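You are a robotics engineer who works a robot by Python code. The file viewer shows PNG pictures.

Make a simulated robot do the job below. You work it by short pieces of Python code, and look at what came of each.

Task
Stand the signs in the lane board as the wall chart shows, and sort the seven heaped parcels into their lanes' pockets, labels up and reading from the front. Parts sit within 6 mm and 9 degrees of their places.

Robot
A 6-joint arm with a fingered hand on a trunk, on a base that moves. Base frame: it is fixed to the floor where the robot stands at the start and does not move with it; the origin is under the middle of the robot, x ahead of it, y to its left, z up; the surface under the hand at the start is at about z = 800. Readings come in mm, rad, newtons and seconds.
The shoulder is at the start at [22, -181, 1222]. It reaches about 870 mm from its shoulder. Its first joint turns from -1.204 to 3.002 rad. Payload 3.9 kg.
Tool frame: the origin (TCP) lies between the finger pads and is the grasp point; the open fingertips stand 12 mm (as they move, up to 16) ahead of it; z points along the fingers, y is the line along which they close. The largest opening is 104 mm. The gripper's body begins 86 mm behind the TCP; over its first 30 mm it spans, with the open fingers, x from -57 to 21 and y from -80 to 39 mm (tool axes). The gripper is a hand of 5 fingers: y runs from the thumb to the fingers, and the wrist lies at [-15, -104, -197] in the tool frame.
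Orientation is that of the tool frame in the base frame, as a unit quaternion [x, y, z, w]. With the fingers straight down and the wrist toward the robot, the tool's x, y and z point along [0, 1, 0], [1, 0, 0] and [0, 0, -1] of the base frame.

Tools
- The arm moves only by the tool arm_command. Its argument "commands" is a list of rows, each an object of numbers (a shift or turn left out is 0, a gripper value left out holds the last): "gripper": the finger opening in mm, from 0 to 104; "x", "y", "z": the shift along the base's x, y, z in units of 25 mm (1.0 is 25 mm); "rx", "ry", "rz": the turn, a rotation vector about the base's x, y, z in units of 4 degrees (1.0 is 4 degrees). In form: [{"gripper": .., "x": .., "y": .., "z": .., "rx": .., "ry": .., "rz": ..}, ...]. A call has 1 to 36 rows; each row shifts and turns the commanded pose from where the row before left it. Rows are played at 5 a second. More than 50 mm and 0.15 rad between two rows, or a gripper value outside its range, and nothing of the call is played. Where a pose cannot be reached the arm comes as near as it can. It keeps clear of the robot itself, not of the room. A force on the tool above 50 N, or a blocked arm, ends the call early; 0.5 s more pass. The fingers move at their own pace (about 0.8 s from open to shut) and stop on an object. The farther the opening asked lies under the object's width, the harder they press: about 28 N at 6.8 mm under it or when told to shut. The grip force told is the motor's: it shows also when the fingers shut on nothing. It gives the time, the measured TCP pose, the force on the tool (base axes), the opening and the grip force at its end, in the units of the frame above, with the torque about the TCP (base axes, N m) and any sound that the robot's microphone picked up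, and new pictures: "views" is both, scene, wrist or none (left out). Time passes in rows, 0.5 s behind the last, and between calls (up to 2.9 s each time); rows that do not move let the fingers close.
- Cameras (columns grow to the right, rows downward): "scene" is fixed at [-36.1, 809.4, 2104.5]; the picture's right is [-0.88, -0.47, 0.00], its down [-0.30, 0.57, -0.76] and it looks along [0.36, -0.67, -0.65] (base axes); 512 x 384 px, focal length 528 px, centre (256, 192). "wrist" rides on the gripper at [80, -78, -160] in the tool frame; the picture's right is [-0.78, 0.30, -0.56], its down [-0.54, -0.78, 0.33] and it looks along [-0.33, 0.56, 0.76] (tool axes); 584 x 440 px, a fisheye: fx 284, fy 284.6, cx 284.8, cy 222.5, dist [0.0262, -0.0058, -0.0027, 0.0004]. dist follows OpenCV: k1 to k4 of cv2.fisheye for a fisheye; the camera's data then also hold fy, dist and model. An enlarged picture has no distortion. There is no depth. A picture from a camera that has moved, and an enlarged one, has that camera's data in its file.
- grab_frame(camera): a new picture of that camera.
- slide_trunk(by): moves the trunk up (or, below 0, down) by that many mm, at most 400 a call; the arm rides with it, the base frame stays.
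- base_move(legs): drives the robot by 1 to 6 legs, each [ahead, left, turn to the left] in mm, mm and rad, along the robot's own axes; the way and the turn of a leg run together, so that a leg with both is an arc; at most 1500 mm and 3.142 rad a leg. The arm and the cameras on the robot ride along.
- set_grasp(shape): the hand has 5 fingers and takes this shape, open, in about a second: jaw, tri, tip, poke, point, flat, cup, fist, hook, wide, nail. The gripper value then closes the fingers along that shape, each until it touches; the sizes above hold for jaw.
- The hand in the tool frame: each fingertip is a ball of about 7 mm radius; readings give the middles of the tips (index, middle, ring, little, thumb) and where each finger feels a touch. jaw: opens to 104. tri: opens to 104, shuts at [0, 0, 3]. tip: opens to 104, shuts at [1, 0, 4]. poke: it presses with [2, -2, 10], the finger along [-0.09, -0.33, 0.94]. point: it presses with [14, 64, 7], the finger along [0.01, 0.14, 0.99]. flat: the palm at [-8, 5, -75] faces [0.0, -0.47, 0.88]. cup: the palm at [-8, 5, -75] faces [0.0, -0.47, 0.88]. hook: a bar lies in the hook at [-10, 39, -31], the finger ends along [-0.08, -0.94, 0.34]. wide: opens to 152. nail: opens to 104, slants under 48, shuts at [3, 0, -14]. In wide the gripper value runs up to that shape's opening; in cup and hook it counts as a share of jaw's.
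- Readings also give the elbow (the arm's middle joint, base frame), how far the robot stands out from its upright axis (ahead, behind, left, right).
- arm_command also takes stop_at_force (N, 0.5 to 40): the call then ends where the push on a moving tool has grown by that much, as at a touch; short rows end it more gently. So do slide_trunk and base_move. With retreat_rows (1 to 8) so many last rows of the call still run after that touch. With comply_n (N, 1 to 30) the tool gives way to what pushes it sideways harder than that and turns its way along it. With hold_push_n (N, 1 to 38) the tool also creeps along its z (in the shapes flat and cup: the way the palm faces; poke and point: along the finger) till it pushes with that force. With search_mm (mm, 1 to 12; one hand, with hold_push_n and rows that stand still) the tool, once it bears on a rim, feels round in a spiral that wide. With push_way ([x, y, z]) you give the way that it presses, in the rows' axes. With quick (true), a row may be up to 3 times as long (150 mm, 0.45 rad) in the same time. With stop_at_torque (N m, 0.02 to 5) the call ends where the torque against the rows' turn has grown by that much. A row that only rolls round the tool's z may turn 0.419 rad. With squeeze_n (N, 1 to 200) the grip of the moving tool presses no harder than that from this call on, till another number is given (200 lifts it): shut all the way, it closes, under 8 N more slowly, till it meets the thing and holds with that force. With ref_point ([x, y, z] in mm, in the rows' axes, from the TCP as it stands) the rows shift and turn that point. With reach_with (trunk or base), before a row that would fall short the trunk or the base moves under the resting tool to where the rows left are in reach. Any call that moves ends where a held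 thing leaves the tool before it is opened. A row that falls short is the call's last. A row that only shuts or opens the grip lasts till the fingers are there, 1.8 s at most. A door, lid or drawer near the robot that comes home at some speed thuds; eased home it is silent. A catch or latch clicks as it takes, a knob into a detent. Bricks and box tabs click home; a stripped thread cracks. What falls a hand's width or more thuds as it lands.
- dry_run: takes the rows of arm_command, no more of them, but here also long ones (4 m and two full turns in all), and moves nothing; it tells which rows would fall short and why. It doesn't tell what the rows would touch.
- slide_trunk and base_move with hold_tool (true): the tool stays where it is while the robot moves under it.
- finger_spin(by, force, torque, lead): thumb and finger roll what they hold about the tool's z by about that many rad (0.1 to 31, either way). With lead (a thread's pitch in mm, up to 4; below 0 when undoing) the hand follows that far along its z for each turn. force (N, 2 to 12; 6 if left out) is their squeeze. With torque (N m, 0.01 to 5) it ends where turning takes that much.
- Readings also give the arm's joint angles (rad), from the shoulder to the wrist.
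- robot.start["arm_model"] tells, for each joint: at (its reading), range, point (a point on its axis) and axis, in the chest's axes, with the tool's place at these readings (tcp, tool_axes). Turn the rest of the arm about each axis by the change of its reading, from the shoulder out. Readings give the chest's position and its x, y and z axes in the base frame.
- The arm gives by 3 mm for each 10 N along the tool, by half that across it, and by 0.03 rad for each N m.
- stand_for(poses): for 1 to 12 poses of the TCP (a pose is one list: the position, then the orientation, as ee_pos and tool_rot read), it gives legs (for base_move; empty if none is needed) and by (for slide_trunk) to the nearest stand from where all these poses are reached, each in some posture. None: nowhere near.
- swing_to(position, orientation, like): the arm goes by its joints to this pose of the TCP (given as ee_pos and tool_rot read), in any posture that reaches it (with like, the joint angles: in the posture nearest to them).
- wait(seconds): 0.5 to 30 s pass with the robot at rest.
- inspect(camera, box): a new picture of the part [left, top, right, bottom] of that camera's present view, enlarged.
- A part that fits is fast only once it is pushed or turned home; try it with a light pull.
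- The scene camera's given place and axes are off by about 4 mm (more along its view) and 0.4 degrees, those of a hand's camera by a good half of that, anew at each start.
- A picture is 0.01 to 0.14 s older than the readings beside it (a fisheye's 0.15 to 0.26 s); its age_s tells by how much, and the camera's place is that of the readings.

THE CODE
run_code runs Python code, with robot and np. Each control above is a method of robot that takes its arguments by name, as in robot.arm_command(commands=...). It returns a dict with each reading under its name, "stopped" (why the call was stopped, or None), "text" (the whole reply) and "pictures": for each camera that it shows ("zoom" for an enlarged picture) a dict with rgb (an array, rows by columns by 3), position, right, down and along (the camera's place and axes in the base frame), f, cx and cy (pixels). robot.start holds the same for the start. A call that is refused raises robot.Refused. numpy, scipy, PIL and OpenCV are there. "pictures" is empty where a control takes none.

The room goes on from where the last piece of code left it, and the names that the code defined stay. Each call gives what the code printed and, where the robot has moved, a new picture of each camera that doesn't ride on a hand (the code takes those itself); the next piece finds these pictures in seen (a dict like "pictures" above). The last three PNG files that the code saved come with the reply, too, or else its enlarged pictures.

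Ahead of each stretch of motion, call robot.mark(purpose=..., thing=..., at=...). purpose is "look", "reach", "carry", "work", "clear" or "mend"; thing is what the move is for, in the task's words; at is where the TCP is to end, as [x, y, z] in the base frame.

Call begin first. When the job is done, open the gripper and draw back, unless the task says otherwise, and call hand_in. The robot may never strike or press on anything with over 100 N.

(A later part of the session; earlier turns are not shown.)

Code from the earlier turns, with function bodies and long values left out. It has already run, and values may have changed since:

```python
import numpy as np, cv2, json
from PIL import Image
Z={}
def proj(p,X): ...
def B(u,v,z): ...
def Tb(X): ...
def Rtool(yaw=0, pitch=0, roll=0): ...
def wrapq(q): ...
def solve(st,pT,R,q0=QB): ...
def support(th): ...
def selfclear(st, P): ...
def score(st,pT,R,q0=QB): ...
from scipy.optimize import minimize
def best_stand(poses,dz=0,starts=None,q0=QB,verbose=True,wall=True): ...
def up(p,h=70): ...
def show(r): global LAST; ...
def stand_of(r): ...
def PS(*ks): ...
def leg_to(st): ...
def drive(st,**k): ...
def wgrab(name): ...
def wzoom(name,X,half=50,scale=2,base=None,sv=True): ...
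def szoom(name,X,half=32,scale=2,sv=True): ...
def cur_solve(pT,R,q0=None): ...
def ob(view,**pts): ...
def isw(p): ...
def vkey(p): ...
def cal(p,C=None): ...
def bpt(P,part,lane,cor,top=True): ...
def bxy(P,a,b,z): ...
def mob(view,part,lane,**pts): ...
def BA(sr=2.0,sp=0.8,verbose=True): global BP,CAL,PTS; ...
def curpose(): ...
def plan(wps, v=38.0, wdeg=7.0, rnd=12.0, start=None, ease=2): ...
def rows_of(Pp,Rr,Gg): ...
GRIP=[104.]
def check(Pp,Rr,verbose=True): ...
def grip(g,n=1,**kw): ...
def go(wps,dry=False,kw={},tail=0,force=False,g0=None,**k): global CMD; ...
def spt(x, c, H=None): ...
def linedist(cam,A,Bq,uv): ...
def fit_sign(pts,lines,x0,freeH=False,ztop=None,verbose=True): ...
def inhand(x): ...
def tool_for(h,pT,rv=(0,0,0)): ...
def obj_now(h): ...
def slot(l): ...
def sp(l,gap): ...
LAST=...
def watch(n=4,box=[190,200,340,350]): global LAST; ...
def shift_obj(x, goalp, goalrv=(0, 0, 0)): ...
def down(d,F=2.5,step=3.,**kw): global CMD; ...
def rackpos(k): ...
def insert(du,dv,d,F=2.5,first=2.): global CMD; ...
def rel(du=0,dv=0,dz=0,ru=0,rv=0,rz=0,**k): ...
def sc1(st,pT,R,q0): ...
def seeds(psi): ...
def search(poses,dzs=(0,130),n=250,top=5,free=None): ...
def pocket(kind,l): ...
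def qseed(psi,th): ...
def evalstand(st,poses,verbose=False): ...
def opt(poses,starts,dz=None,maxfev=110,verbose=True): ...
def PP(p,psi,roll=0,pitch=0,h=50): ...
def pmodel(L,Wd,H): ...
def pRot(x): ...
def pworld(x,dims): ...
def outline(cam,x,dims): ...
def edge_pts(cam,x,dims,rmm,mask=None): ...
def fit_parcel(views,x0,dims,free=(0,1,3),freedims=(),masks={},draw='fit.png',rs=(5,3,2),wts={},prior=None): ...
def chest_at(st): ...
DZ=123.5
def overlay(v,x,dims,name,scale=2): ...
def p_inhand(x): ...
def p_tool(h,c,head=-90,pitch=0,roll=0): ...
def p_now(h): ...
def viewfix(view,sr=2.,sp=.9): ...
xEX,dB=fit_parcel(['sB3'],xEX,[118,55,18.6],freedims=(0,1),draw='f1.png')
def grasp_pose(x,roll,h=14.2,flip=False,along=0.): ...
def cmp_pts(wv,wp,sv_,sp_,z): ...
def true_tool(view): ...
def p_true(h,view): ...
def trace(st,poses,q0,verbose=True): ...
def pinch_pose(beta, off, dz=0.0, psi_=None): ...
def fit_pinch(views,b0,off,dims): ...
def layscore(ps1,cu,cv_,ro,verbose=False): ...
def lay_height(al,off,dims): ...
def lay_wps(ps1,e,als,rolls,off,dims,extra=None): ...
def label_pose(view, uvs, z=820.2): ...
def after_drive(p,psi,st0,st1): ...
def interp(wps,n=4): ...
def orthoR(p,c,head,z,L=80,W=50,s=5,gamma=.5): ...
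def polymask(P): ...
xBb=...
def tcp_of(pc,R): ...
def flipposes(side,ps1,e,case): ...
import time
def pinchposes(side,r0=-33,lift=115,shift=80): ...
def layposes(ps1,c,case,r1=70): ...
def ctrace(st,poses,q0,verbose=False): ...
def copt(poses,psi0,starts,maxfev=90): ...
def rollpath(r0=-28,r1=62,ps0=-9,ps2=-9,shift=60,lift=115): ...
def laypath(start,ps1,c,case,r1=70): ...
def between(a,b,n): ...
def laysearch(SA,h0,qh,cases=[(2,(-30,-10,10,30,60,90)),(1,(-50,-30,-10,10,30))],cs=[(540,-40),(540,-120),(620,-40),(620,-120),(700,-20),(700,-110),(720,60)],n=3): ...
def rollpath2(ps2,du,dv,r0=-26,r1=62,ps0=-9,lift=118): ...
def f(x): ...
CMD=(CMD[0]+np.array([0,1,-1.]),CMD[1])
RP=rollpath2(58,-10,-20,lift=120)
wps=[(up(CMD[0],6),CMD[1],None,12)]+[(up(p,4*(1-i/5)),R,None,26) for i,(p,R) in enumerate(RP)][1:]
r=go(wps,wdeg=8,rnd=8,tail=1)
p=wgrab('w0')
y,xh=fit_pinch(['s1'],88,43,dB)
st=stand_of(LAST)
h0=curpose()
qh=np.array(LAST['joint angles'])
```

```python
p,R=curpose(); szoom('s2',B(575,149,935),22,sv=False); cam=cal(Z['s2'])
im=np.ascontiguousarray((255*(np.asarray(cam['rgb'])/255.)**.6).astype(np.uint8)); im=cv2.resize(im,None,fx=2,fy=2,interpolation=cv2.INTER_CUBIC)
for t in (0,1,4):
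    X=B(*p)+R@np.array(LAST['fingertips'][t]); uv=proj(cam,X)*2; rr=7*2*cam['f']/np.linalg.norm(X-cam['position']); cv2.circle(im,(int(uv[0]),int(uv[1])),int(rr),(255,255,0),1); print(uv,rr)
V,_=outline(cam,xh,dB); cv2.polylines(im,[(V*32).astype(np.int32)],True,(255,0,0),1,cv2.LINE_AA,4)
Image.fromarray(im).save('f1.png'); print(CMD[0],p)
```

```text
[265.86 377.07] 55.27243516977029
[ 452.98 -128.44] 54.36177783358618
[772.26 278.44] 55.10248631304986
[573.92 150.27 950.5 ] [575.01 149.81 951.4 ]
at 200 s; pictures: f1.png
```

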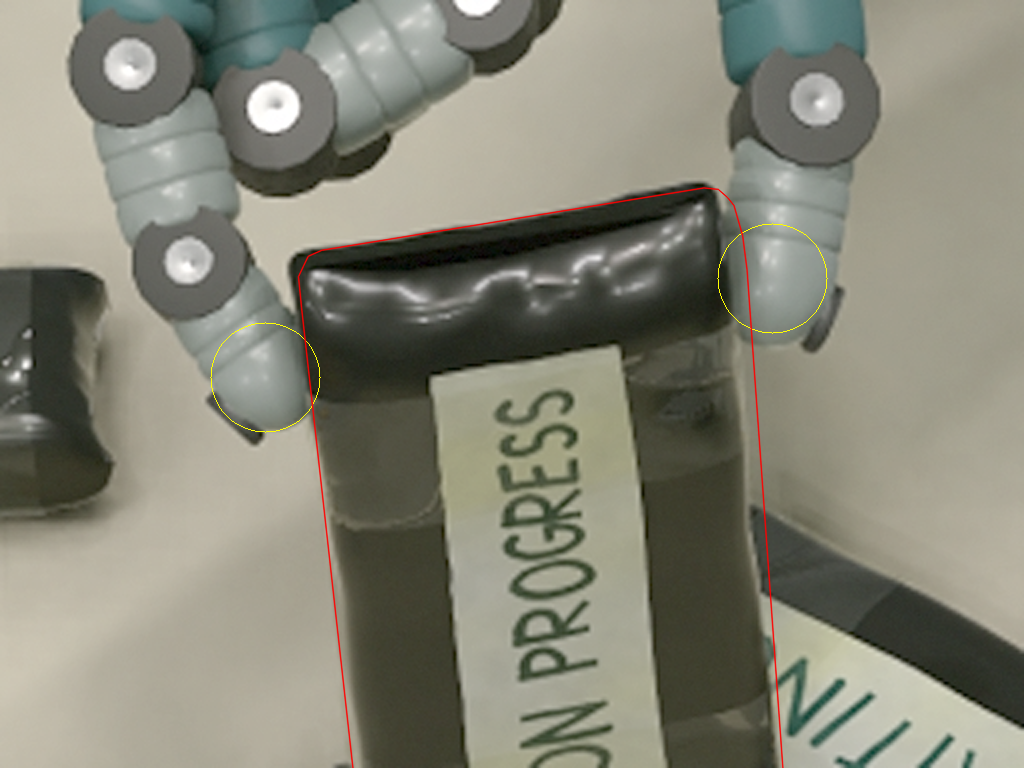

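```python
OFF=47.5
def rect(c,head,L,Wd):
    h=np.radians(head); d=np.array([np.cos(h),np.sin(h)]); n=np.array([-d[1],d[0]]); c=np.array(c[:2],float)
    return np.array([c+a*L/2*d+b*Wd/2*n for a,b in [(1,1),(1,-1),(-1,-1),(-1,1)]])
def pdist(A,Bq):
    def dense(P): return np.vstack([P[i]+(P[(i+1)%4]-P[i])*t for i in range(4) for t in np.linspace(0,1,12)])
    return min(-cv2.pointPolygonTest(Bq.astype(np.float32),(float(a[0]),float(a[1])),True) for a in dense(A))
obs=[rect(xBb,xBb[3],118,55),rect((875,-100),0,175,235)]
def laypath2(start,ps1,c,r1=75):
    xd=Tb(Rtool(ps1)@np.array([1,0,0.])); e=np.array(c[:2])-OFF*xd[:2]
    L=lay_wps(ps1,e,[10,30,50,70,90],[r1,64,53,41,28],OFF,dB); out=between(start,(up(L[0][0],14),L[0][1]),4)+L
    pg=np.array([c[0],c[1],816.]); out+=[(up(pg,30),Rtool(ps1,0,5)),(pg,Rtool(ps1,0,-18))]; return out
best=[]
for ps1 in (30,40,50,60,70,80):
    xd=Tb(Rtool(ps1)@np.array([1,0,0.]))[:2]
    for c in [(u,v) for u in range(530,720,20) for v in range(-60,40,15)]:
        cl=min(pdist(rect(np.array(c)+6*xd,ps1+90,130,55),o) for o in obs)
        if cl<14 or cl>45: continue
        ss,_=ctrace((*st[:3],DZ),[h0]+laypath2(h0,ps1,c),qh); best.append((float(round(min(ss),1)),ps1,c,round(cl),np.round(ss,1)))
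best.sort(key=lambda t:-t[0])
for b in best[:8]: print(b)
b=best[0]; ctrace((*st[:3],DZ),[h0]+laypath2(h0,b[1],b[2]),qh,True);
```

```text
(0.9, 70, (530, 0), 19, array([1.9, 2. , 2. , 2. , 2. , 1.9, 1.6, 1.5, 1.5, 1.9, 0.9, 2.6]))
(0.8, 50, (610, -15), 16, array([1.9, 1.9, 1.7, 1.6, 1.4, 1.2, 1. , 0.8, 1. , 1.5, 1. , 2.8]))
(0.7, 50, (610, -30), 31, array([1.9, 1.9, 1.7, 1.6, 1.3, 1.1, 0.9, 0.7, 0.9, 1.4, 0.7, 2.6]))
(0.7, 80, (530, 0), 24, array([1.9, 1.9, 1.8, 1.8, 1.7, 1.5, 1.2, 1. , 1.1, 1.6, 0.7, 2.3]))
(0.6, 30, (670, 0), 19, array([1.9, 1.8, 1.7, 1.6, 0.6, 1.1, 1.2, 1.2, 1.3, 0.8, 2.1, 3.6]))
(0.6, 40, (630, -15), 18, array([1.9, 1.9, 1.8, 1.7, 0.6, 1.1, 1.3, 1.2, 1.3, 1.3, 1.4, 3.2]))
(0.6, 40, (650, -15), 22, array([1.9, 1.8, 1.6, 1.4, 1.1, 0.8, 0.7, 0.6, 0.8, 1.2, 1.4, 3.1]))
(0.6, 50, (590, -30), 26, array([1.9, 1.9, 1.8, 1.7, 0.7, 1.3, 1.3, 1.2, 1.3, 1.7, 0.6, 2.6]))
[575. 150. 951.] s 1.9 [ 0.11  0.89  0.    1.18  2.1  -1.11 -0.26] e 0 sv 54 clr 279 elb [ 431. -201. 1145.] wr [ 674.  -35. 1031.]
[551. 117. 944.] s 2.0 [ 0.01  0.93  0.    1.18  2.25 -1.16 -0.35] e 0 sv 54 clr 287 elb [ 428. -222. 1151.] wr [ 662.  -63. 1013.]
[526.  85. 936.] s 2.0 [-0.07  0.95  0.    1.17  2.37 -1.22 -0.44] e 0 sv 54 clr 292 elb [ 423. -239. 1155.] wr [651. -91. 995.]
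[502.  53. 929.] s 2.0 [-0.15  0.96  0.    1.15  2.45 -1.3  -0.51] e 0 sv 54 clr 294 elb [ 418. -253. 1157.] wr [ 638. -118.  977.]
[477.  20. 921.] s 2.0 [-0.21  0.96  0.    1.12  2.51 -1.4  -0.58] e 0 sv 54 clr 293 elb [ 411. -263. 1156.] wr [ 624. -144.  958.]
[477.  20. 907.] s 1.9 [-0.16  0.91  0.    1.06  2.46 -1.44 -0.59] e 0 sv 52 clr 283 elb [ 407. -252. 1144.] wr [ 624. -144.  944.]
[515.   7. 897.] s 1.6 [-0.14  0.97  0.    1.04  2.37 -1.38 -0.66] e 0 sv 48 clr 296 elb [ 420. -253. 1159.] wr [ 652. -154.  970.]
[547.  -5. 876.] s 1.5 [-0.12  0.99  0.    1.01  2.25 -1.31 -0.74] e 0 sv 44 clr 299 elb [ 425. -249. 1164.] wr [ 668. -160.  983.]
[568. -13. 847.] s 1.5 [-0.15  0.99  0.    1.07  2.13 -1.15 -0.8 ] e 0 sv 46 clr 300 elb [ 423. -255. 1165.] wr [ 665. -159.  986.]
[577. -16. 813.] s 1.9 [-0.25  0.98  0.    1.22  1.98 -0.9  -0.81] e 0 sv 53 clr 298 elb [ 412. -271. 1163.] wr [ 641. -150.  981.]
[530.   0. 846.] s 0.9 [-0.75  1.1   0.    1.88  0.8  -0.34  0.28] e 0 sv 33 clr 315 elb [ 397. -337. 1218.] wr [ 524. -109. 1041.]
[530.   0. 816.] s 2.6 [-0.61  0.64  0.    1.86  0.08 -0.59  0.23] e 0 sv 66 clr 219 elb [ 292. -329. 1113.] wr [ 450.  -82. 1008.]
at 200 s; pictures: none, as the robot has not moved
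```

```python
best=[]
for ps1 in (52,56,60,64):
    xd=Tb(Rtool(ps1)@np.array([1,0,0.]))[:2]
    for c in [(u,v) for u in range(555,615,10) for v in range(-30,0,6)]:
        cl=min(pdist(rect(np.array(c)+6*xd,ps1+90,130,55),o) for o in obs)
        if cl<16 or cl>26: continue
        ss,_=ctrace((*st[:3],DZ),[h0]+laypath2(h0,ps1,c),qh); best.append((float(round(min(ss[:10]),1)),ps1,c,round(cl),np.round(ss,1)))
best.sort(key=lambda t:-t[0])
for b in best[:6]: print(b)
```

```text
(1.4, 60, (555, -24), 21, array([ 1.9,  1.9,  1.9,  1.9,  1.5,  1.7,  1.5,  1.4,  1.4,  1.8, -5.5, -4.5]))
(1.2, 56, (575, -30), 26, array([ 1.9,  1.9,  1.8,  1.8,  1.3,  1.5,  1.3,  1.2,  1.3,  1.7, -6.4, -4.7]))
(1.2, 56, (575, -24), 20, array([1.9, 1.9, 1.9, 1.8, 1.4, 1.6, 1.4, 1.2, 1.3, 1.7, 0.5, 2.5]))
(1.2, 60, (565, -24), 20, array([ 1.9,  1.9,  1.9,  1.8,  1.7,  1.6,  1.4,  1.2,  1.3,  1.7, -1.1, -3.8]))
(1.2, 64, (555, -24), 26, array([1.9, 1.9, 1.9, 1.8, 1.7, 1.6, 1.4, 1.2, 1.3, 1.7, 0.3, 2.1]))
(1.2, 64, (555, -18), 20, array([1.9, 1.9, 1.9, 1.8, 1.7, 1.6, 1.4, 1.2, 1.3, 1.7, 0.5, 2.3]))
at 200 s; pictures: none, as the robot has not moved
```

```python
ps1=50; cL=np.array([610,-16.]); xd=Tb(Rtool(ps1)@np.array([1,0,0.])); eL=cL-OFF*xd[:2]
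als=[10,20,30,40,50,60,70,80,90]; rolls=np.interp(als,[10,30,50,70,90],[75,64,53,41,28])
L=lay_wps(ps1,eL,als,rolls,OFF,dB,extra=[0,0,0,0,0,0,0,0,0.5])
robot.mark(purpose='carry',thing='ON PROGRESS big parcel (turn label up)',at=list(map(float,B(*L[-1][0]))))
mid=between(h0,(up(L[0][0],30),L[0][1]),3)[1]
r=go([(mid[0],mid[1]),(up(L[0][0],5),L[0][1],None,25)],tail=1,rnd=15)
szoom('s1',B(570,25,860),40)
y,xh=fit_pinch(['s1'],100,OFF,dB)
```

```text
rows 6 margin 0.24 sv 41 err 0.1 elbow z 1144 q [-0.1   0.96  0.    0.85  2.62 -1.3  -0.6 ]
t 202.3 stop: None | T [567.8  20.9 912.8] ZYX [50.1  0.2 75.2] F [-0.1  0.5 -0.7] M [-0.01  0.02 -0.02] w 48.0 gf 7.0 q [-0.12  0.96  0.    0.87  2.63 -1.29 -0.6 ]
    touch : [[-0.8, 25.7, 4.4], None, None, None, [-0.5, -28.3, 3.5]]
    joints allow a turn about the tool's z of : [2.094, -0.175]
beta,off,dz,du,dv [101.6 100.1  75.1  -0.2  -1.2] {'s1': 125}
lowest 740.5
at 202 s; pictures: scene, s1.png, f1.png
```

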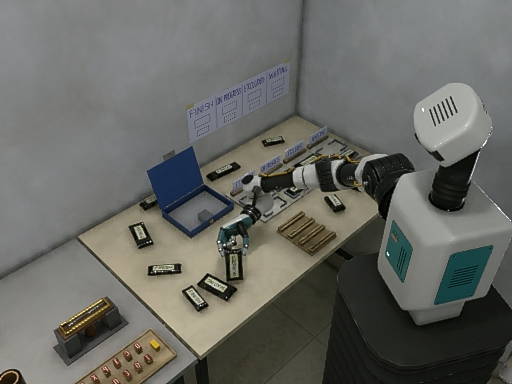

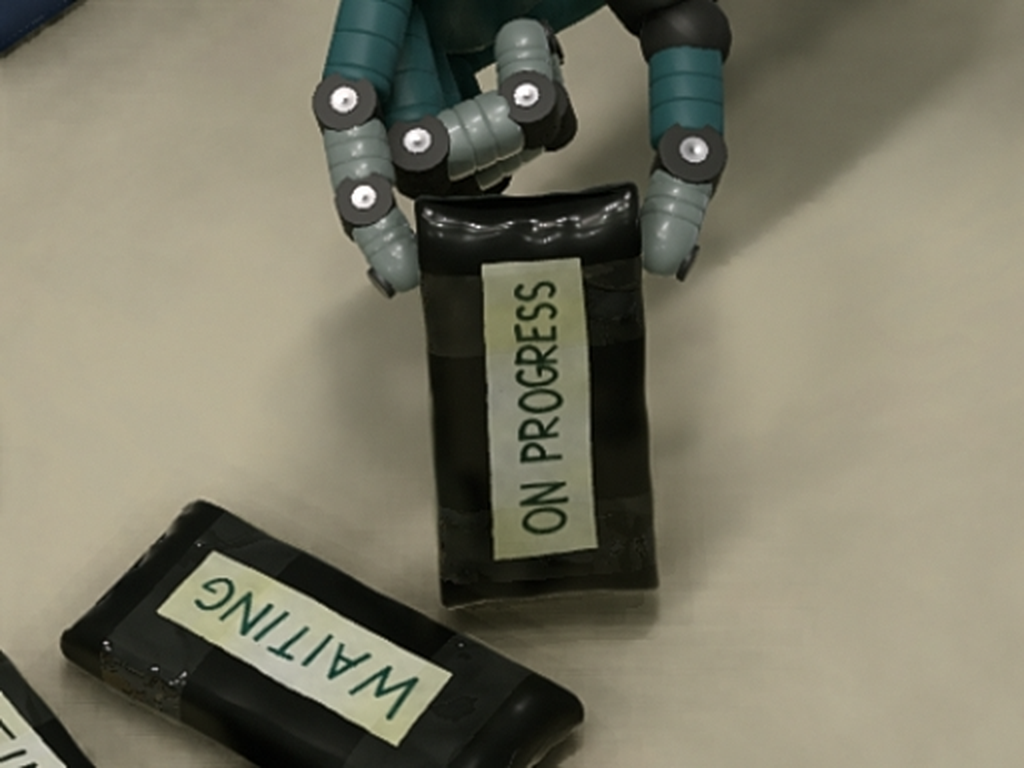

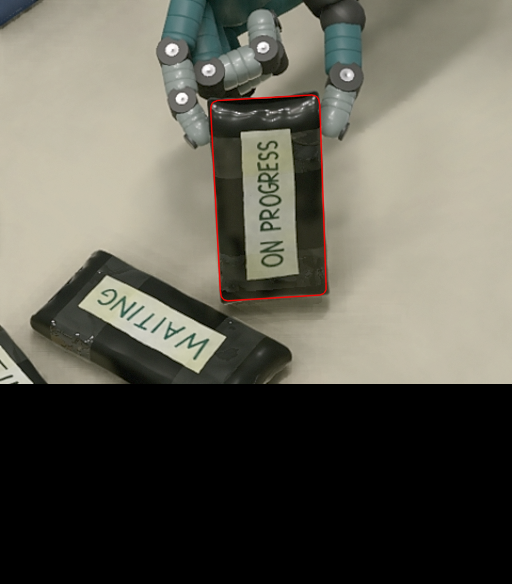

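```python
r=go([(p_,R_,None,14) for p_,R_ in L],kw=dict(stop_at_force=5,squeeze_n=3.5),wdeg=5,rnd=4)
print(r['fingertips'])
szoom('s1',B(610,-10,830),40)
p=wgrab('w0'); wzoom('w1',B(615,-20,815),110,base=p)
```

```text
rows 27 margin 0.24 sv 33 err 0.2 elbow z 1151 q [-0.23  1.02  0.    1.05  2.09 -0.75 -0.71]
t 209.1 stop: None | T [650.7 -48.1 815.4] ZYX [50.  0. 28.] F [ 0.3 -0.3  0.1] M [-0.01 -0.   -0.01] w 49.6 gf 3.7 q [-0.25  1.04  0.    1.07  2.12 -0.74 -0.71]
    touch : [[-0.2, 26.1, 4.6], None, None, None, [0.0, -27.7, 4.7]]
    joints allow a turn about the tool's z of : [0.175, -0.349]
[[0.1, 30.9, 3.4], [-8.6, -3.3, -55.1], [-25.6, -4.5, -62.1], [-36.0, -5.8, -68.4], [0.3, -34.6, 2.4]]
at 209 s; pictures: scene, s1.png, w1.png
```

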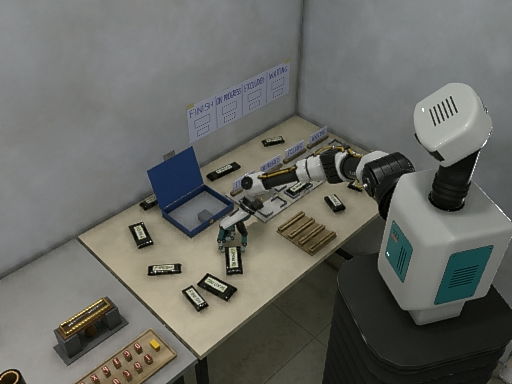

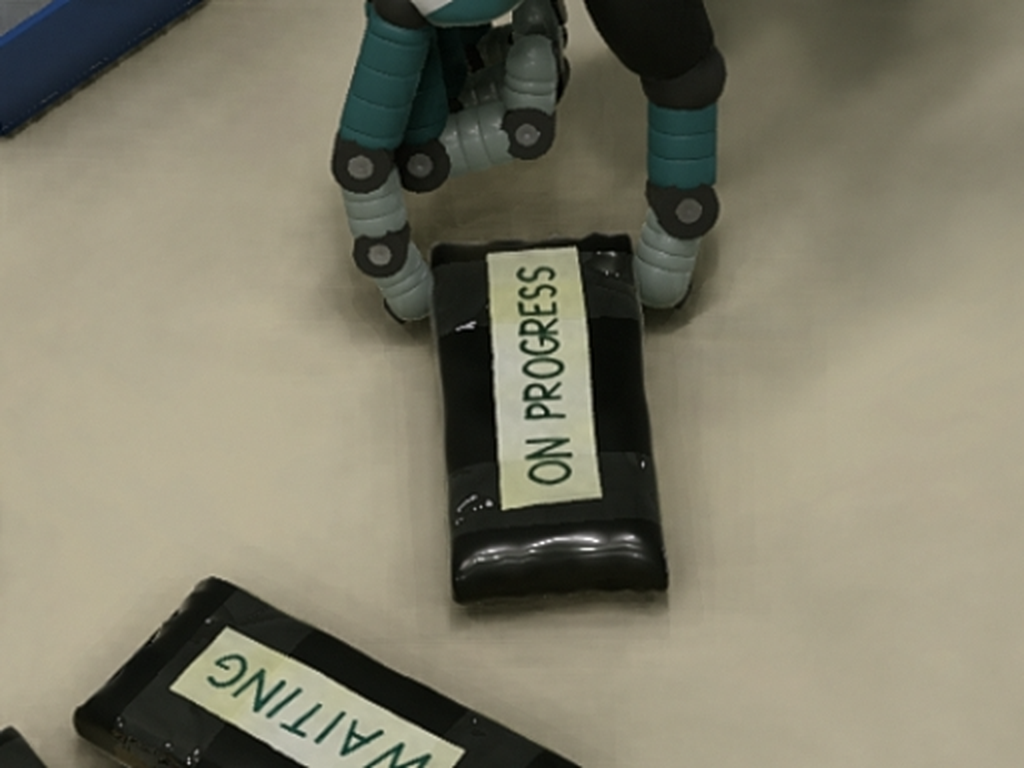

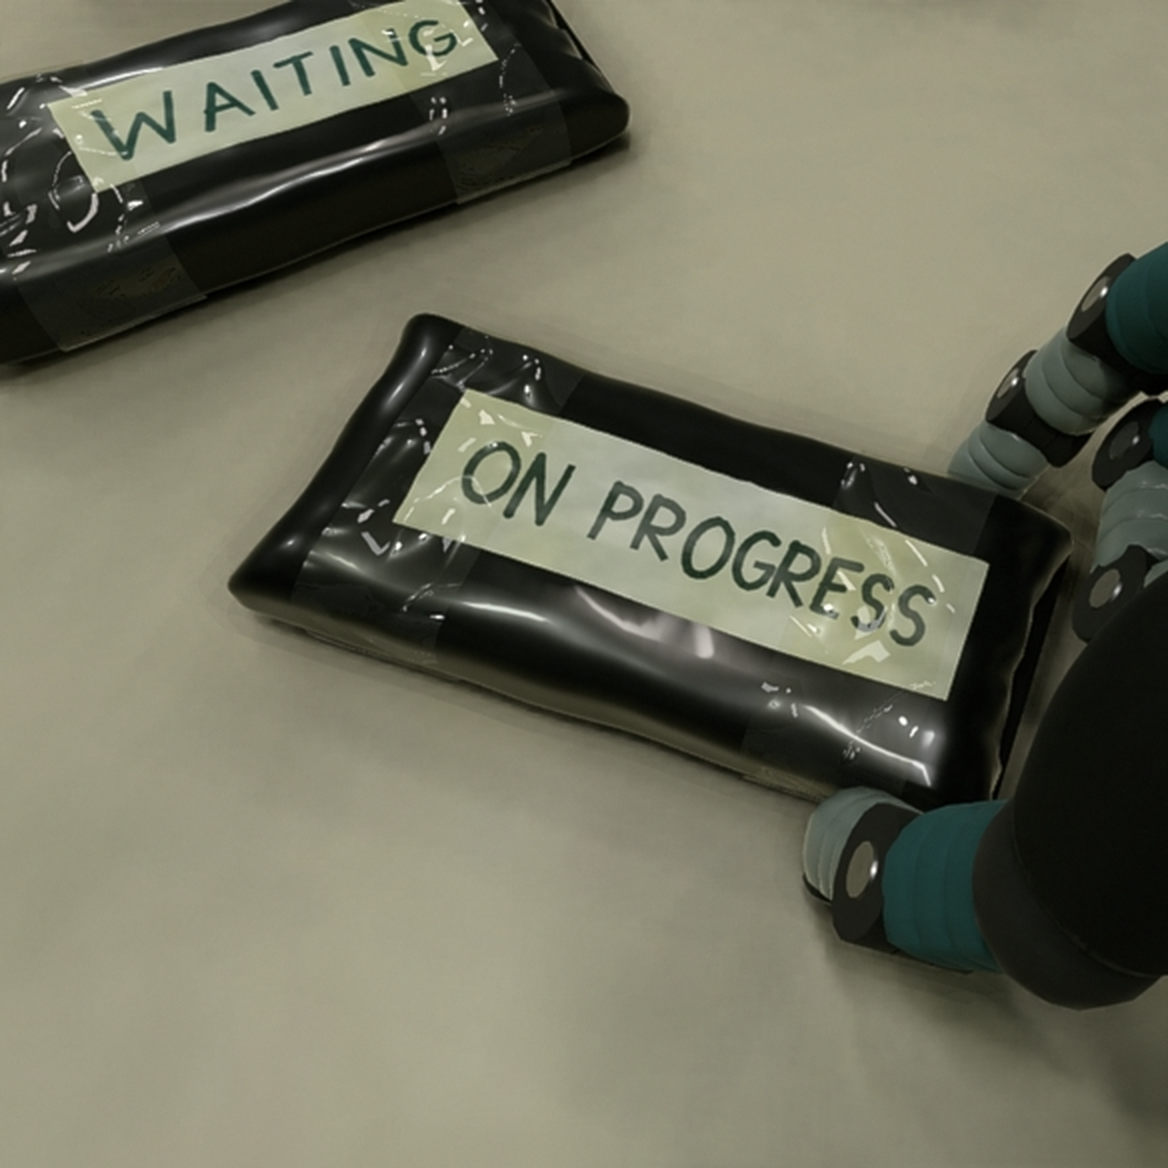

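```python
xO,dO=fit_parcel(['s1'],[612,-17,810.6,-40,0,0],dB,freedims=(0,1),draw='fit.png',masks={'s1':lambda p:p[1]<165 and (p[0]<218 or p[0]>316)})
label_pose('s1',[(502,508),(602,498),(488,254),(577,247)])
label_pose('w1',[(466,390),(392,521),(988,563),(946,699)])
gO,RgO,psO=grasp_pose(xO,-18,h=14.5); print(gO,psO,CMD[0])
pth=between(CMD,(up(gO,22),RgO),8)
ctrace((*st[:3],DZ),[CMD]+pth+[(gO,RgO)],LAST['joint angles'],True);
```

```text
parcel [611.9 -17.9 810.6 -39.    0.    0. ] dims [116.4  52.4  18.6] n {'s1': 125} mad 0.28
s1 label centre [617.4 -22.3 820.2] heading -39.4 len 87.9
w1 label centre [617.1 -22.6 820.2] heading -38.8 len 87.8
[611.85 -16.59 815.8 ] 51.008808628773124 [648.63 -47.11 813.96]
[649. -47. 814.] s 1.5 [-0.22  1.01  0.    1.03  2.1  -0.77 -0.73] e 0 sv 44 clr 305 elb [ 420. -267. 1171.] wr [ 663. -195.  981.]
[644. -43. 817.] s 1.3 [-0.36  1.06  0.    1.24  1.98 -0.58 -0.58] e 0 sv 42 clr 315 elb [ 418. -287. 1186.] wr [ 645. -180.  994.]
[639. -39. 820.] s 0.8 [-0.46  1.08  0.    1.41  1.71 -0.43 -0.32] e 0 sv 30 clr 320 elb [ 414. -301. 1195.] wr [ 627. -165. 1005.]
[635. -36. 823.] s 0.7 [-0.53  1.06  0.    1.53  1.27 -0.36  0.04] e 0 sv 28 clr 317 elb [ 404. -312. 1193.] wr [ 608. -149. 1014.]
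[630. -32. 826.] s 1.0 [-0.56  1.02  0.    1.59  0.87 -0.38  0.34] e 0 sv 35 clr 308 elb [ 392. -318. 1185.] wr [ 588. -133. 1021.]
[626. -28. 829.] s 1.4 [-0.57  0.97  0.    1.64  0.57 -0.44  0.52] e 0 sv 43 clr 297 elb [ 381. -321. 1173.] wr [ 569. -117. 1026.]
[621. -24. 832.] s 1.8 [-0.55  0.91  0.    1.68  0.36 -0.53  0.6 ] e 0 sv 52 clr 285 elb [ 369. -320. 1160.] wr [ 549. -101. 1029.]
[616. -20. 835.] s 2.3 [-0.53  0.85  0.    1.72  0.19 -0.63  0.62] e 0 sv 60 clr 269 elb [ 355. -317. 1144.] wr [ 529.  -84. 1031.]
[612. -17. 838.] s 2.6 [-0.5   0.77  0.    1.74  0.05 -0.73  0.59] e 0 sv 68 clr 251 elb [ 338. -310. 1125.] wr [ 510.  -68. 1030.]
[612. -17. 816.] s 2.7 [-0.45  0.69  0.    1.67  0.04 -0.69  0.52] e 0 sv 70 clr 232 elb [ 324. -298. 1106.] wr [ 510.  -68. 1008.]
at 209 s; pictures: fit.png
```

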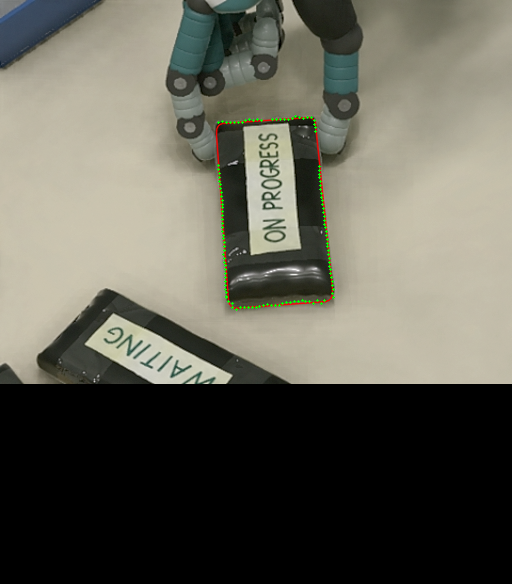

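```python
c_,h_=label_pose('w1',[(412,318),(229,587),(1071,540),(1000,800)],z=811.5)
xO[:2]=(xO[:2]+c_[:2])/2; xO[3]=-39
gO,RgO,psO=grasp_pose(xO,-18,h=14.5); print(gO)
robot.mark(purpose='reach',thing='ON PROGRESS big parcel',at=list(map(float,B(*gO))))
r=grip(68,2)
r=go([(up(CMD[0],10),CMD[1],None,20),(up(gO,24),RgO,None,25)],wdeg=5,rnd=6)
if r and not r['stopped']:
    r=show(robot.set_grasp(shape='tri')); GRIP[0]=104.
szoom('s1',B(610,-10,830),40)
p=wgrab('w0'); wzoom('w1',B(615,-20,815),110,base=p)
```

```text
w1 label centre [614.7 -19.2 811.5] heading -37.7 len 120.2
[613.25 -17.26 815.8 ]
t 210.6 stop: None | T [650.3 -48.2 815.3] ZYX [50.2  0.  28.1] F [ 0.2  0.2 -0.4] M [ 0.01  0.03 -0.03] w 68.4 gf 0.1 q [-0.25  1.04  0.    1.07  2.12 -0.74 -0.71]
    mean force : [0.07, -0.1, 0.37]
    joints allow a turn about the tool's z of : [0.175, -0.349]
[[0.4, 41.1, 4.2], [-9.1, -3.8, -47.0], [-25.5, -6.5, -57.3], [-36.7, -7.3, -62.7], [0.1, -42.5, 3.0]]
rows 16 margin 0.57 sv 27 err 0.1 elbow z 1151 q [-0.49  0.77  0.    1.75  0.06 -0.74  0.59]
t 214.9 stop: None | T [613.4 -18.9 841.2] ZYX [ 51.1   0.1 -17.8] F [ 0.  -0.4  0.4] M [ 0.02 -0.02  0.  ] w 68.4 gf 0.0 q [-0.5   0.79  0.    1.76  0.07 -0.74  0.6 ]
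    joints allow a turn about the tool's z of : [2.793, -2.443]
t 215.8 stop: None | T [613.4 -19.1 841.1] ZYX [ 51.1   0.1 -17.8] F [ 0.3  0.2 -0.1] M [-0.03  0.01 -0.01] w 94.0 gf 0.0 q [-0.51  0.79  0.    1.76  0.07 -0.74  0.6 ]
at 216 s; pictures: scene, s1.png, w1.png
```

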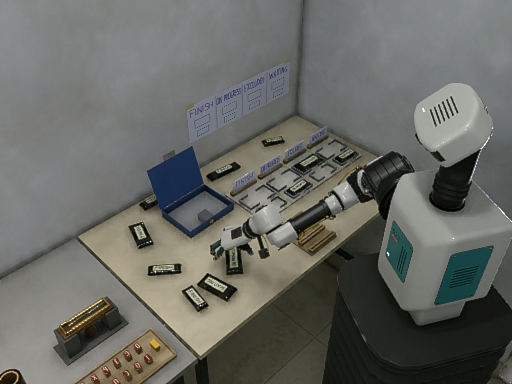

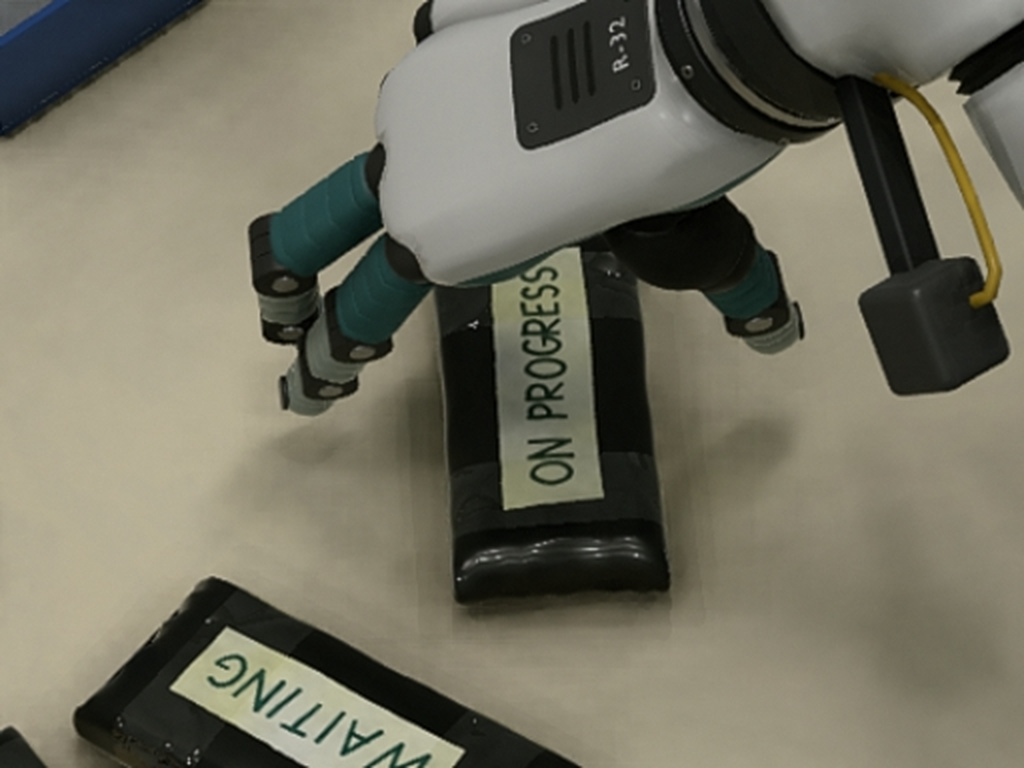

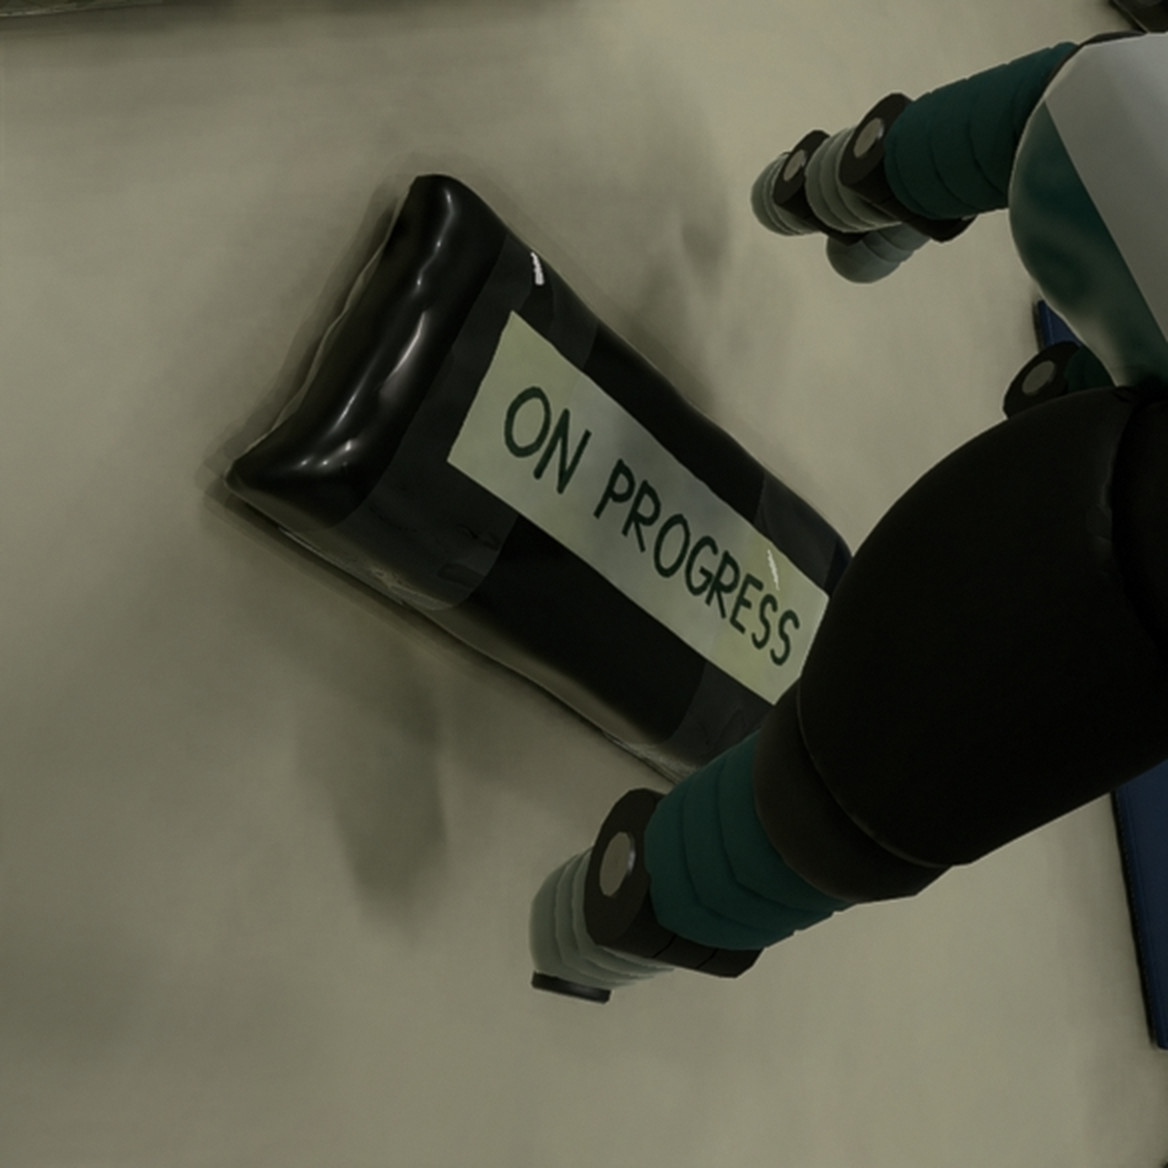

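```python
r=go([(gO,RgO,68,40)],g0=68,kw=dict(stop_at_force=3))
if not r['stopped']: r=grip(35,2,squeeze_n=9)
szoom('s1',B(610,-10,830),40)
p=wgrab('w0'); wzoom('w1',B(615,-20,815),110,base=p)
def pk(k,l,roll=-18): 
    p=pocket(k,l); p[2]=825; return PP(p,0,roll,h=35)
FIN=lambda roll=-15: PP(np.array([574,172.5,816]),-97,roll,h=40)
WAI=lambda roll=-15: PP(np.array([565.6,94.7,816]),102,roll,h=40)
L1P=lambda roll=-15: PP(np.array([922,130,816]),72.4,roll,h=60)
for nm,poses in [('b2+FIN+s1',pk('big',2)+FIN()+pk('sm',1)),('b2+WAI',pk('big',2)+WAI()),('FIN+s1',FIN()+pk('sm',1)),('FIN+s1+WAI',FIN()+pk('sm',1)+WAI()),('L1+b1',L1P()+pk('big',1))]:
    print(nm); opt(poses,[(170,-100,10),(150,50,0),(150,-200,40)],dz=DZ)
```

```text
rows 3 margin 0.66 sv 67 err 0.2 elbow z 9999 q [-0.44  0.7   0.    1.67  0.04 -0.7   0.52]
t 220.0 stop: None | T [614.1 -17.  813.5] ZYX [ 51.1   0.1 -17.8] F [ 0.4  1.1 -0.9] M [-0.04 -0.02  0.  ] w 67.5 gf 0.1 q [-0.45  0.71  0.    1.67  0.04 -0.7   0.52]
    joints allow a turn about the tool's z of : [2.967, -2.967]
t 221.5 stop: None | T [614.2 -16.9 813.9] ZYX [ 51.1   0.1 -17.8] F [-0.   0.7  0.2] M [-0.02 -0.01  0.01] w 47.4 gf 9.2 q [-0.45  0.71  0.    1.68  0.04 -0.7   0.52]
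    mean force : [-0.04, 0.05, 0.15]
    touch : [[9.2, 25.1, 3.9], [-8.1, 25.4, 3.9], None, None, [-0.1, -28.9, 3.8]]
    joints allow a turn about the tool's z of : [2.967, -2.967]
[[9.0, 29.6, 4.4], [-8.4, 30.6, 4.2], [-24.4, -7.3, -61.9], [-36.1, -7.2, -68.2], [0.5, -34.0, 3.0]]
b2+FIN+s1
[142.  71.  24.] [ 0.5  1.4  0.1  0.1  3.3  3.4  7.7 30.4]
b2+WAI
[ 170. -100.   22.] [ 3.4  3.8 -3.5 -3.5  4.3 21.8]
FIN+s1
[ 84. 215.  17.] [ 0.7  0.6  0.7  1.8 15.5 37.6]
FIN+s1+WAI
[ 84. 215.  17.] [ 0.7  0.6  0.7  1.8  4.1  3.9 15.5 37.6]
L1+b1
[195. 143.  36.] [ 0.4  2.3  1.3  0.4  0.4 34. ]
at 221 s; pictures: scene, s1.png, w1.png
```

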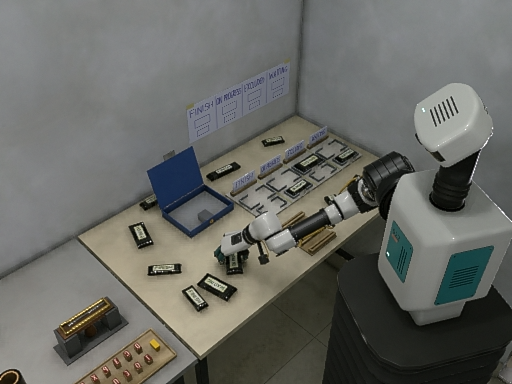

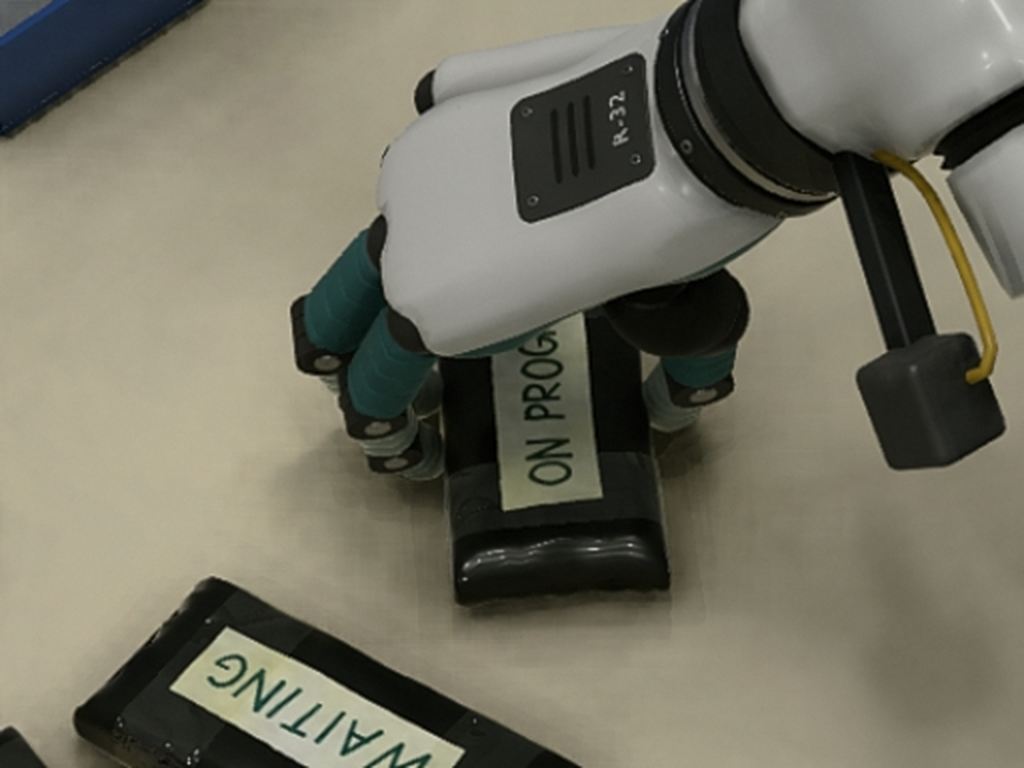

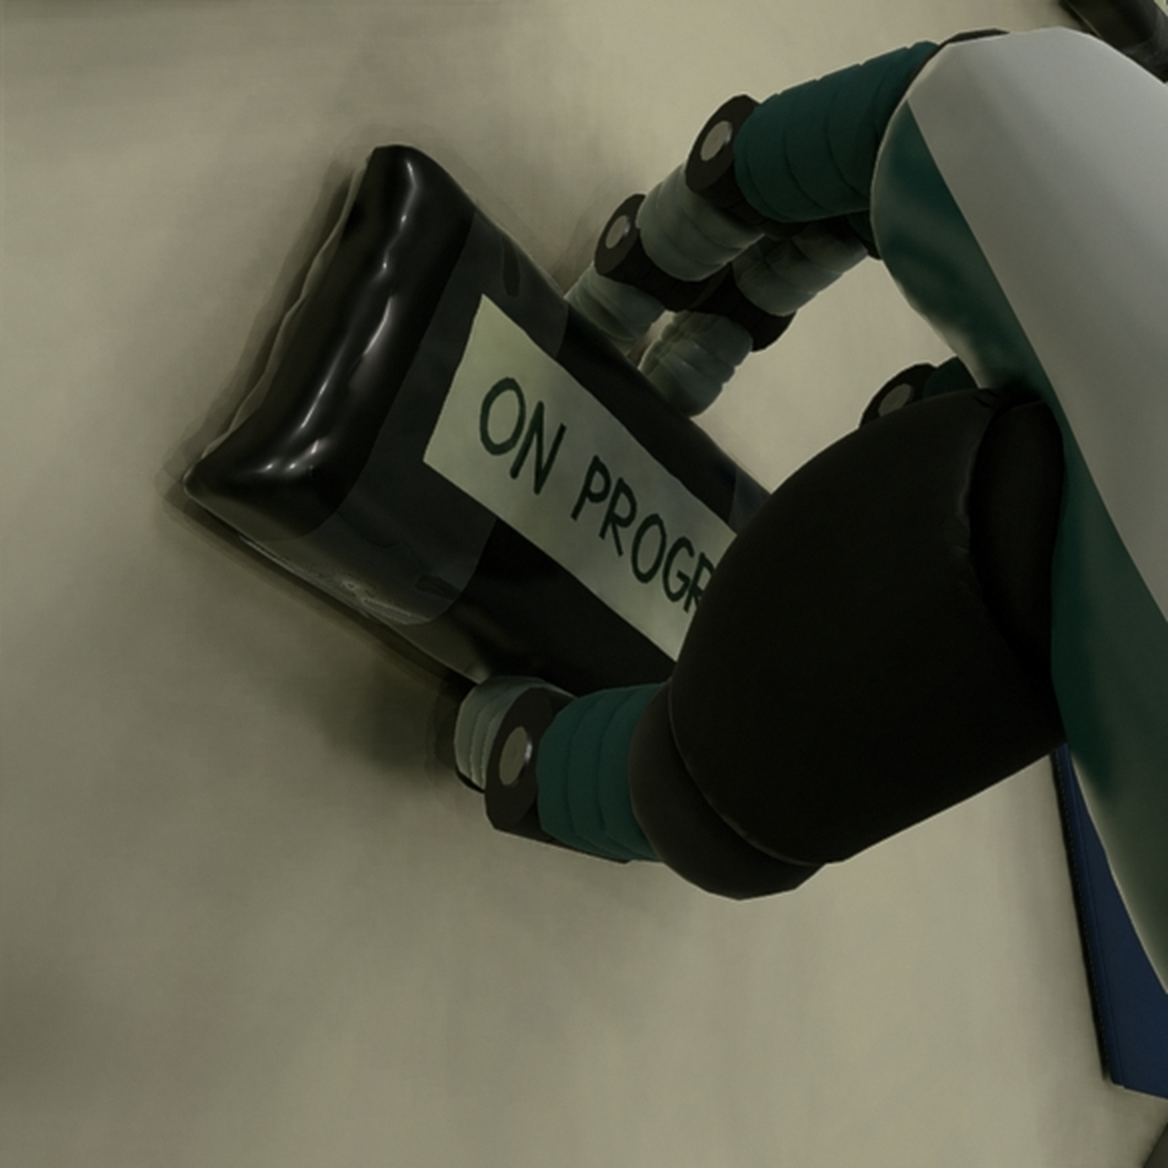

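```python
t0=time.time()
for ro in (-15,0,12):
    print('roll',ro)
    for nm,poses,starts in [('b2+FIN+s1',pk('big',2)+FIN(ro)+pk('sm',1,ro),[(142,71,24),(150,0,40)]),('b2+WAI',pk('big',2)+WAI(ro),[(150,50,35),(150,-50,50)]),('FIN+s1+WAI',FIN(ro)+pk('sm',1,ro)+WAI(ro),[(100,180,20)])]:
        print(nm,end=' '); opt(poses,starts,dz=DZ,maxfev=80)
print(time.time()-t0)
```

```text
roll -15
b2+FIN+s1 [143.  68.  25.] [ 0.7  1.5  0.1  0.1  3.1  3.1  7.5 30.2]
b2+WAI [  27. -248.   52.] [ 2.4  2.6  2.6  2.4 21.9 14.4]
FIN+s1+WAI [ 85. 211.  17.] [ 0.6  0.6  0.7  1.7  4.1  3.9 15.4 37.3]
roll 0
b2+FIN+s1 [96. 20. 38.] [ 0.7  1.1  0.6  0.6  1.4  0.7 12.9 27.8]
b2+WAI [  54. -189.   46.] [ 2.6  2.7  2.6  2.6 18.4 17.3]
FIN+s1+WAI [74. 93. 26.] [ 0.4  0.3  1.8  2.   3.   3.2 15.9 31.5]
roll 12
b2+FIN+s1 [91. 23. 30.] [-0.4  1.1 -0.1 -0.3  1.4  1.4 13.6 27.9]
b2+WAI [  52. -127.   47.] [ 1.8  1.9  2.1  2.9 18.7 20.5]
FIN+s1+WAI [128. 187.  31.] [-3.5 -3.5  0.6  1.   3.5  3.2  8.9 36.2]
30.572839975357056
at 221 s; pictures: none, as the robot has not moved
```

```python
def optall(x0,freez=False):
    def f(x):
        st=(x[0],x[1],x[2],np.clip(x[5],0,DZ) if freez else DZ)
        ss=evalstand(st,pk('big',2)+FIN(x[3])+pk('sm',1,x[3])+WAI(x[4]))+[(427-20-support(x[2])-x[0])/8]; f.ss=ss
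        return -min(ss)-0.03*np.mean(np.minimum(ss,3))+max(0,abs(x[3])-22)+max(0,abs(x[4])-22)
    x0=np.array(x0,float); d=[30,50,8,8,8,-50][:len(x0)]
    r=minimize(f,x0,method='Nelder-Mead',options=dict(initial_simplex=np.vstack([x0,x0+np.diag(d)]),maxfev=260,xatol=2,fatol=.02)); f(r.x); print(r.x.round(0),np.round(f.ss,1)); return r.x
t0=time.time()
xa=optall((96,20,38,0,10)); xb=optall((96,20,38,0,-15)); xc=optall((96,40,35,0,10,80),True); print(time.time()-t0)
evalstand((*xa[:3],DZ),pk('big',2)+FIN(xa[3])+pk('sm',1,xa[3])+WAI(xa[4]),True);
```

```text
[96. 20. 38. -0. 14.] [ 0.7  1.1  0.6  0.6  1.4  0.7  3.6  3.1 12.9]
[ 96.  20.  38.  -0. -11.] [ 0.7  1.1  0.6  0.6  1.4  0.7  3.5  3.6 12.9]
[101.  14.  37.   0.  20. 120.] [ 1.   1.3  0.6  0.6  1.5  0.7  3.   2.4 12.2]
14.580301761627197
    [ 782. -442.  825.] 0 s 0.7 [ 0.06  0.89  0.    0.67  0.6  -0.46  0.15] e 0 sv 29 clr 278 elb [ 409. -290. 1142.]
    [ 782. -442.  860.] 0 s 1.1 [-0.13  0.99  0.    0.9   0.61 -0.53  0.36] e 0 sv 38 clr 300 elb [ 392. -329. 1165.]
    [574. 172. 816.] -97 s 0.6 [ 0.73 -0.24  0.    0.46 -0.51 -1.77  2.61] e 0 sv 34 clr 79 elb [ 355.   93. 1129.]
    [574. 172. 856.] -97 s 0.6 [ 0.66 -0.25  0.    0.71 -0.56 -1.93  2.52] e 0 sv 57 clr 62 elb [ 339.   87. 1114.]
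    [ 707. -297.  825.] 0 s 1.4 [-0.52  0.98  0.    1.4   0.4  -0.48  1.02] e 0 sv 43 clr 300 elb [ 335. -371. 1174.]
    [ 707. -297.  860.] 0 s 0.7 [-0.72  1.17  0.    1.5   0.32 -0.43  1.35] e 0 sv 29 clr 343 elb [ 357. -393. 1232.]
    [566.  95. 816.] 102 s 3.6 [ 0.26  0.3   0.    1.37  0.97 -1.57 -1.07] e 0 sv 87 clr 121 elb [ 364. -123. 1050.]
    [566.  95. 856.] 102 s 3.1 [ 0.24  0.33  0.    1.51  1.01 -1.64 -0.96] e 0 sv 94 clr 131 elb [ 366. -136. 1052.]
at 221 s; pictures: none, as the robot has not moved
```

```python
SB=(101,14,37,DZ)
gp,Rp,_=grasp_pose([782.3,-442.2,810.3+9.3,-90],-18,h=14.3); print(gp)
st0=np.array(stand_of(LAST)); pl=np.array([622,-28,862.]); psl=44
p1,ps1_=after_drive(pl,psl,st0,SB); print(p1,ps1_)
path=interp([(p1,ps1_,-18),((745,-380,860),5,-18),((gp[0],gp[1],856),0,-18),(gp,0,-18)],3)
ss,_=ctrace(SB,path,solve((*st0[:3],DZ),pl,Rtool(psl,0,-18),np.array(LAST['joint angles']))[0],True)
```

```text
[ 783.3  -441.37  824.6 ]
[ 660.93 -215.41  862.  ] 20.284390688109767
[ 661. -215.  862.] s 2.2 [-0.54  0.87  0.    1.8   0.05 -0.83  0.79] e 0 sv 59 clr 274 elb [ 303. -376. 1149.] wr [ 547. -208. 1054.]
[ 689. -270.  861.] s 1.8 [-0.58  0.99  0.    1.66  0.11 -0.72  0.92] e 0 sv 50 clr 303 elb [ 327. -389. 1181.] wr [ 576. -253. 1053.]
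[ 717. -325.  861.] s 1.6 [-0.55  1.05  0.    1.5   0.21 -0.64  0.93] e 0 sv 47 clr 314 elb [ 342. -389. 1192.] wr [ 606. -297. 1053.]
[ 745. -380.  860.] s 1.6 [-0.44  1.04  0.    1.3   0.35 -0.59  0.78] e 0 sv 47 clr 311 elb [ 355. -377. 1184.] wr [ 637. -343. 1052.]
[ 758. -400.  859.] s 1.6 [-0.35  1.02  0.    1.2   0.42 -0.57  0.66] e 0 sv 46 clr 306 elb [ 363. -367. 1174.] wr [ 651. -360. 1051.]
[ 771. -421.  857.] s 1.5 [-0.24  0.99  0.    1.07  0.49 -0.56  0.52] e 0 sv 45 clr 300 elb [ 374. -353. 1165.] wr [ 665. -377. 1049.]
[ 783. -441.  856.] s 1.3 [-0.1   0.96  0.    0.92  0.55 -0.55  0.36] e 0 sv 41 clr 294 elb [ 391. -334. 1157.] wr [ 679. -395. 1048.]
[ 783. -441.  846.] s 1.2 [-0.05  0.93  0.    0.86  0.55 -0.53  0.31] e 0 sv 39 clr 287 elb [ 394. -323. 1150.] wr [ 679. -395. 1038.]
[ 783. -441.  835.] s 1.1 [-0.    0.9   0.    0.8   0.54 -0.51  0.26] e 0 sv 37 clr 281 elb [ 399. -313. 1143.] wr [ 679. -395. 1027.]
[ 783. -441.  825.] s 0.9 [ 0.06  0.87  0.    0.72  0.54 -0.48  0.2 ] e 0 sv 33 clr 275 elb [ 405. -301. 1138.] wr [ 679. -395. 1017.]
at 221 s; pictures: none, as the robot has not moved
```

```python
robot.mark(purpose='carry',thing='ON PROGRESS big parcel',at=list(map(float,B(*gp))))
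r=go([(up(CMD[0],24),CMD[1],None,25),(pl,Rtool(psl,0,-18))])
if r and not r['stopped'] and r['width']>40:
    r=drive(SB[:3]); CMD=None
    if not r['stopped']:
        r=go([((745,-380,861),Rtool(4,0,-18)),((gp[0],gp[1],855),Rp),(up(gp,16),Rp,None,20)],tail=1)
p=wgrab('w0'); wzoom('w1',B(782,-442,820),120,base=p)
szoom('s1',B(782,-442,825),32)
```

```text
rows 4 margin 0.62 sv 59 err 0.1 elbow z 9999 q [-0.54  0.87  0.    1.8   0.05 -0.84  0.78]
t 222.6 stop: None | T [622.3 -28.7 863.6] ZYX [ 43.9  -0.3 -18. ] F [ 0.6  0.1 -0.6] M [-0.01  0.02  0.  ] w 47.5 gf 9.3 q [-0.56  0.89  0.    1.81  0.04 -0.83  0.82]
    touch : [[9.6, 25.0, 4.8], [-7.9, 24.4, 4.0], None, None, [1.4, -29.1, 3.4]]
    joints allow a turn about the tool's z of : [2.269, -2.269]
t 224.4 stop: None | T [ 658.4 -217.2  864.2] ZYX [ 20.2  -0.4 -17.9] F [ 0.1 -1.3 -1.1] M [-0.01  0.01 -0.04] w 47.3 gf 9.1 q [-0.56  0.89  0.    1.81  0.04 -0.83  0.81]
    touch : [[9.2, 24.8, 3.9], [-7.9, 24.4, 4.6], None, None, [-0.2, -27.8, 3.2]]
stand [ 97.4  15.   37.  122.5] want (101, 14, 37)
rows 9 margin 0.56 sv 38 err 0.2 elbow z 1145 q [-0.01  0.92  0.    0.82  0.54 -0.53  0.27]
t 227.3 stop: None | T [ 785.5 -438.7  838. ] ZYX [  0.4  -0.  -18.3] F [-0.4  0.1 -1.7] M [-0.02 -0.01 -0.02] w 47.7 gf 9.3 q [-0.04  0.92  0.    0.85  0.51 -0.53  0.32]
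    touch : [[8.8, 25.6, 3.8], [-7.6, 25.6, 4.8], None, None, [-0.2, -28.5, 3.5]]
    joints allow a turn about the tool's z of : [1.047, -0.175]
at 227 s; pictures: scene, w1.png, s1.png
```

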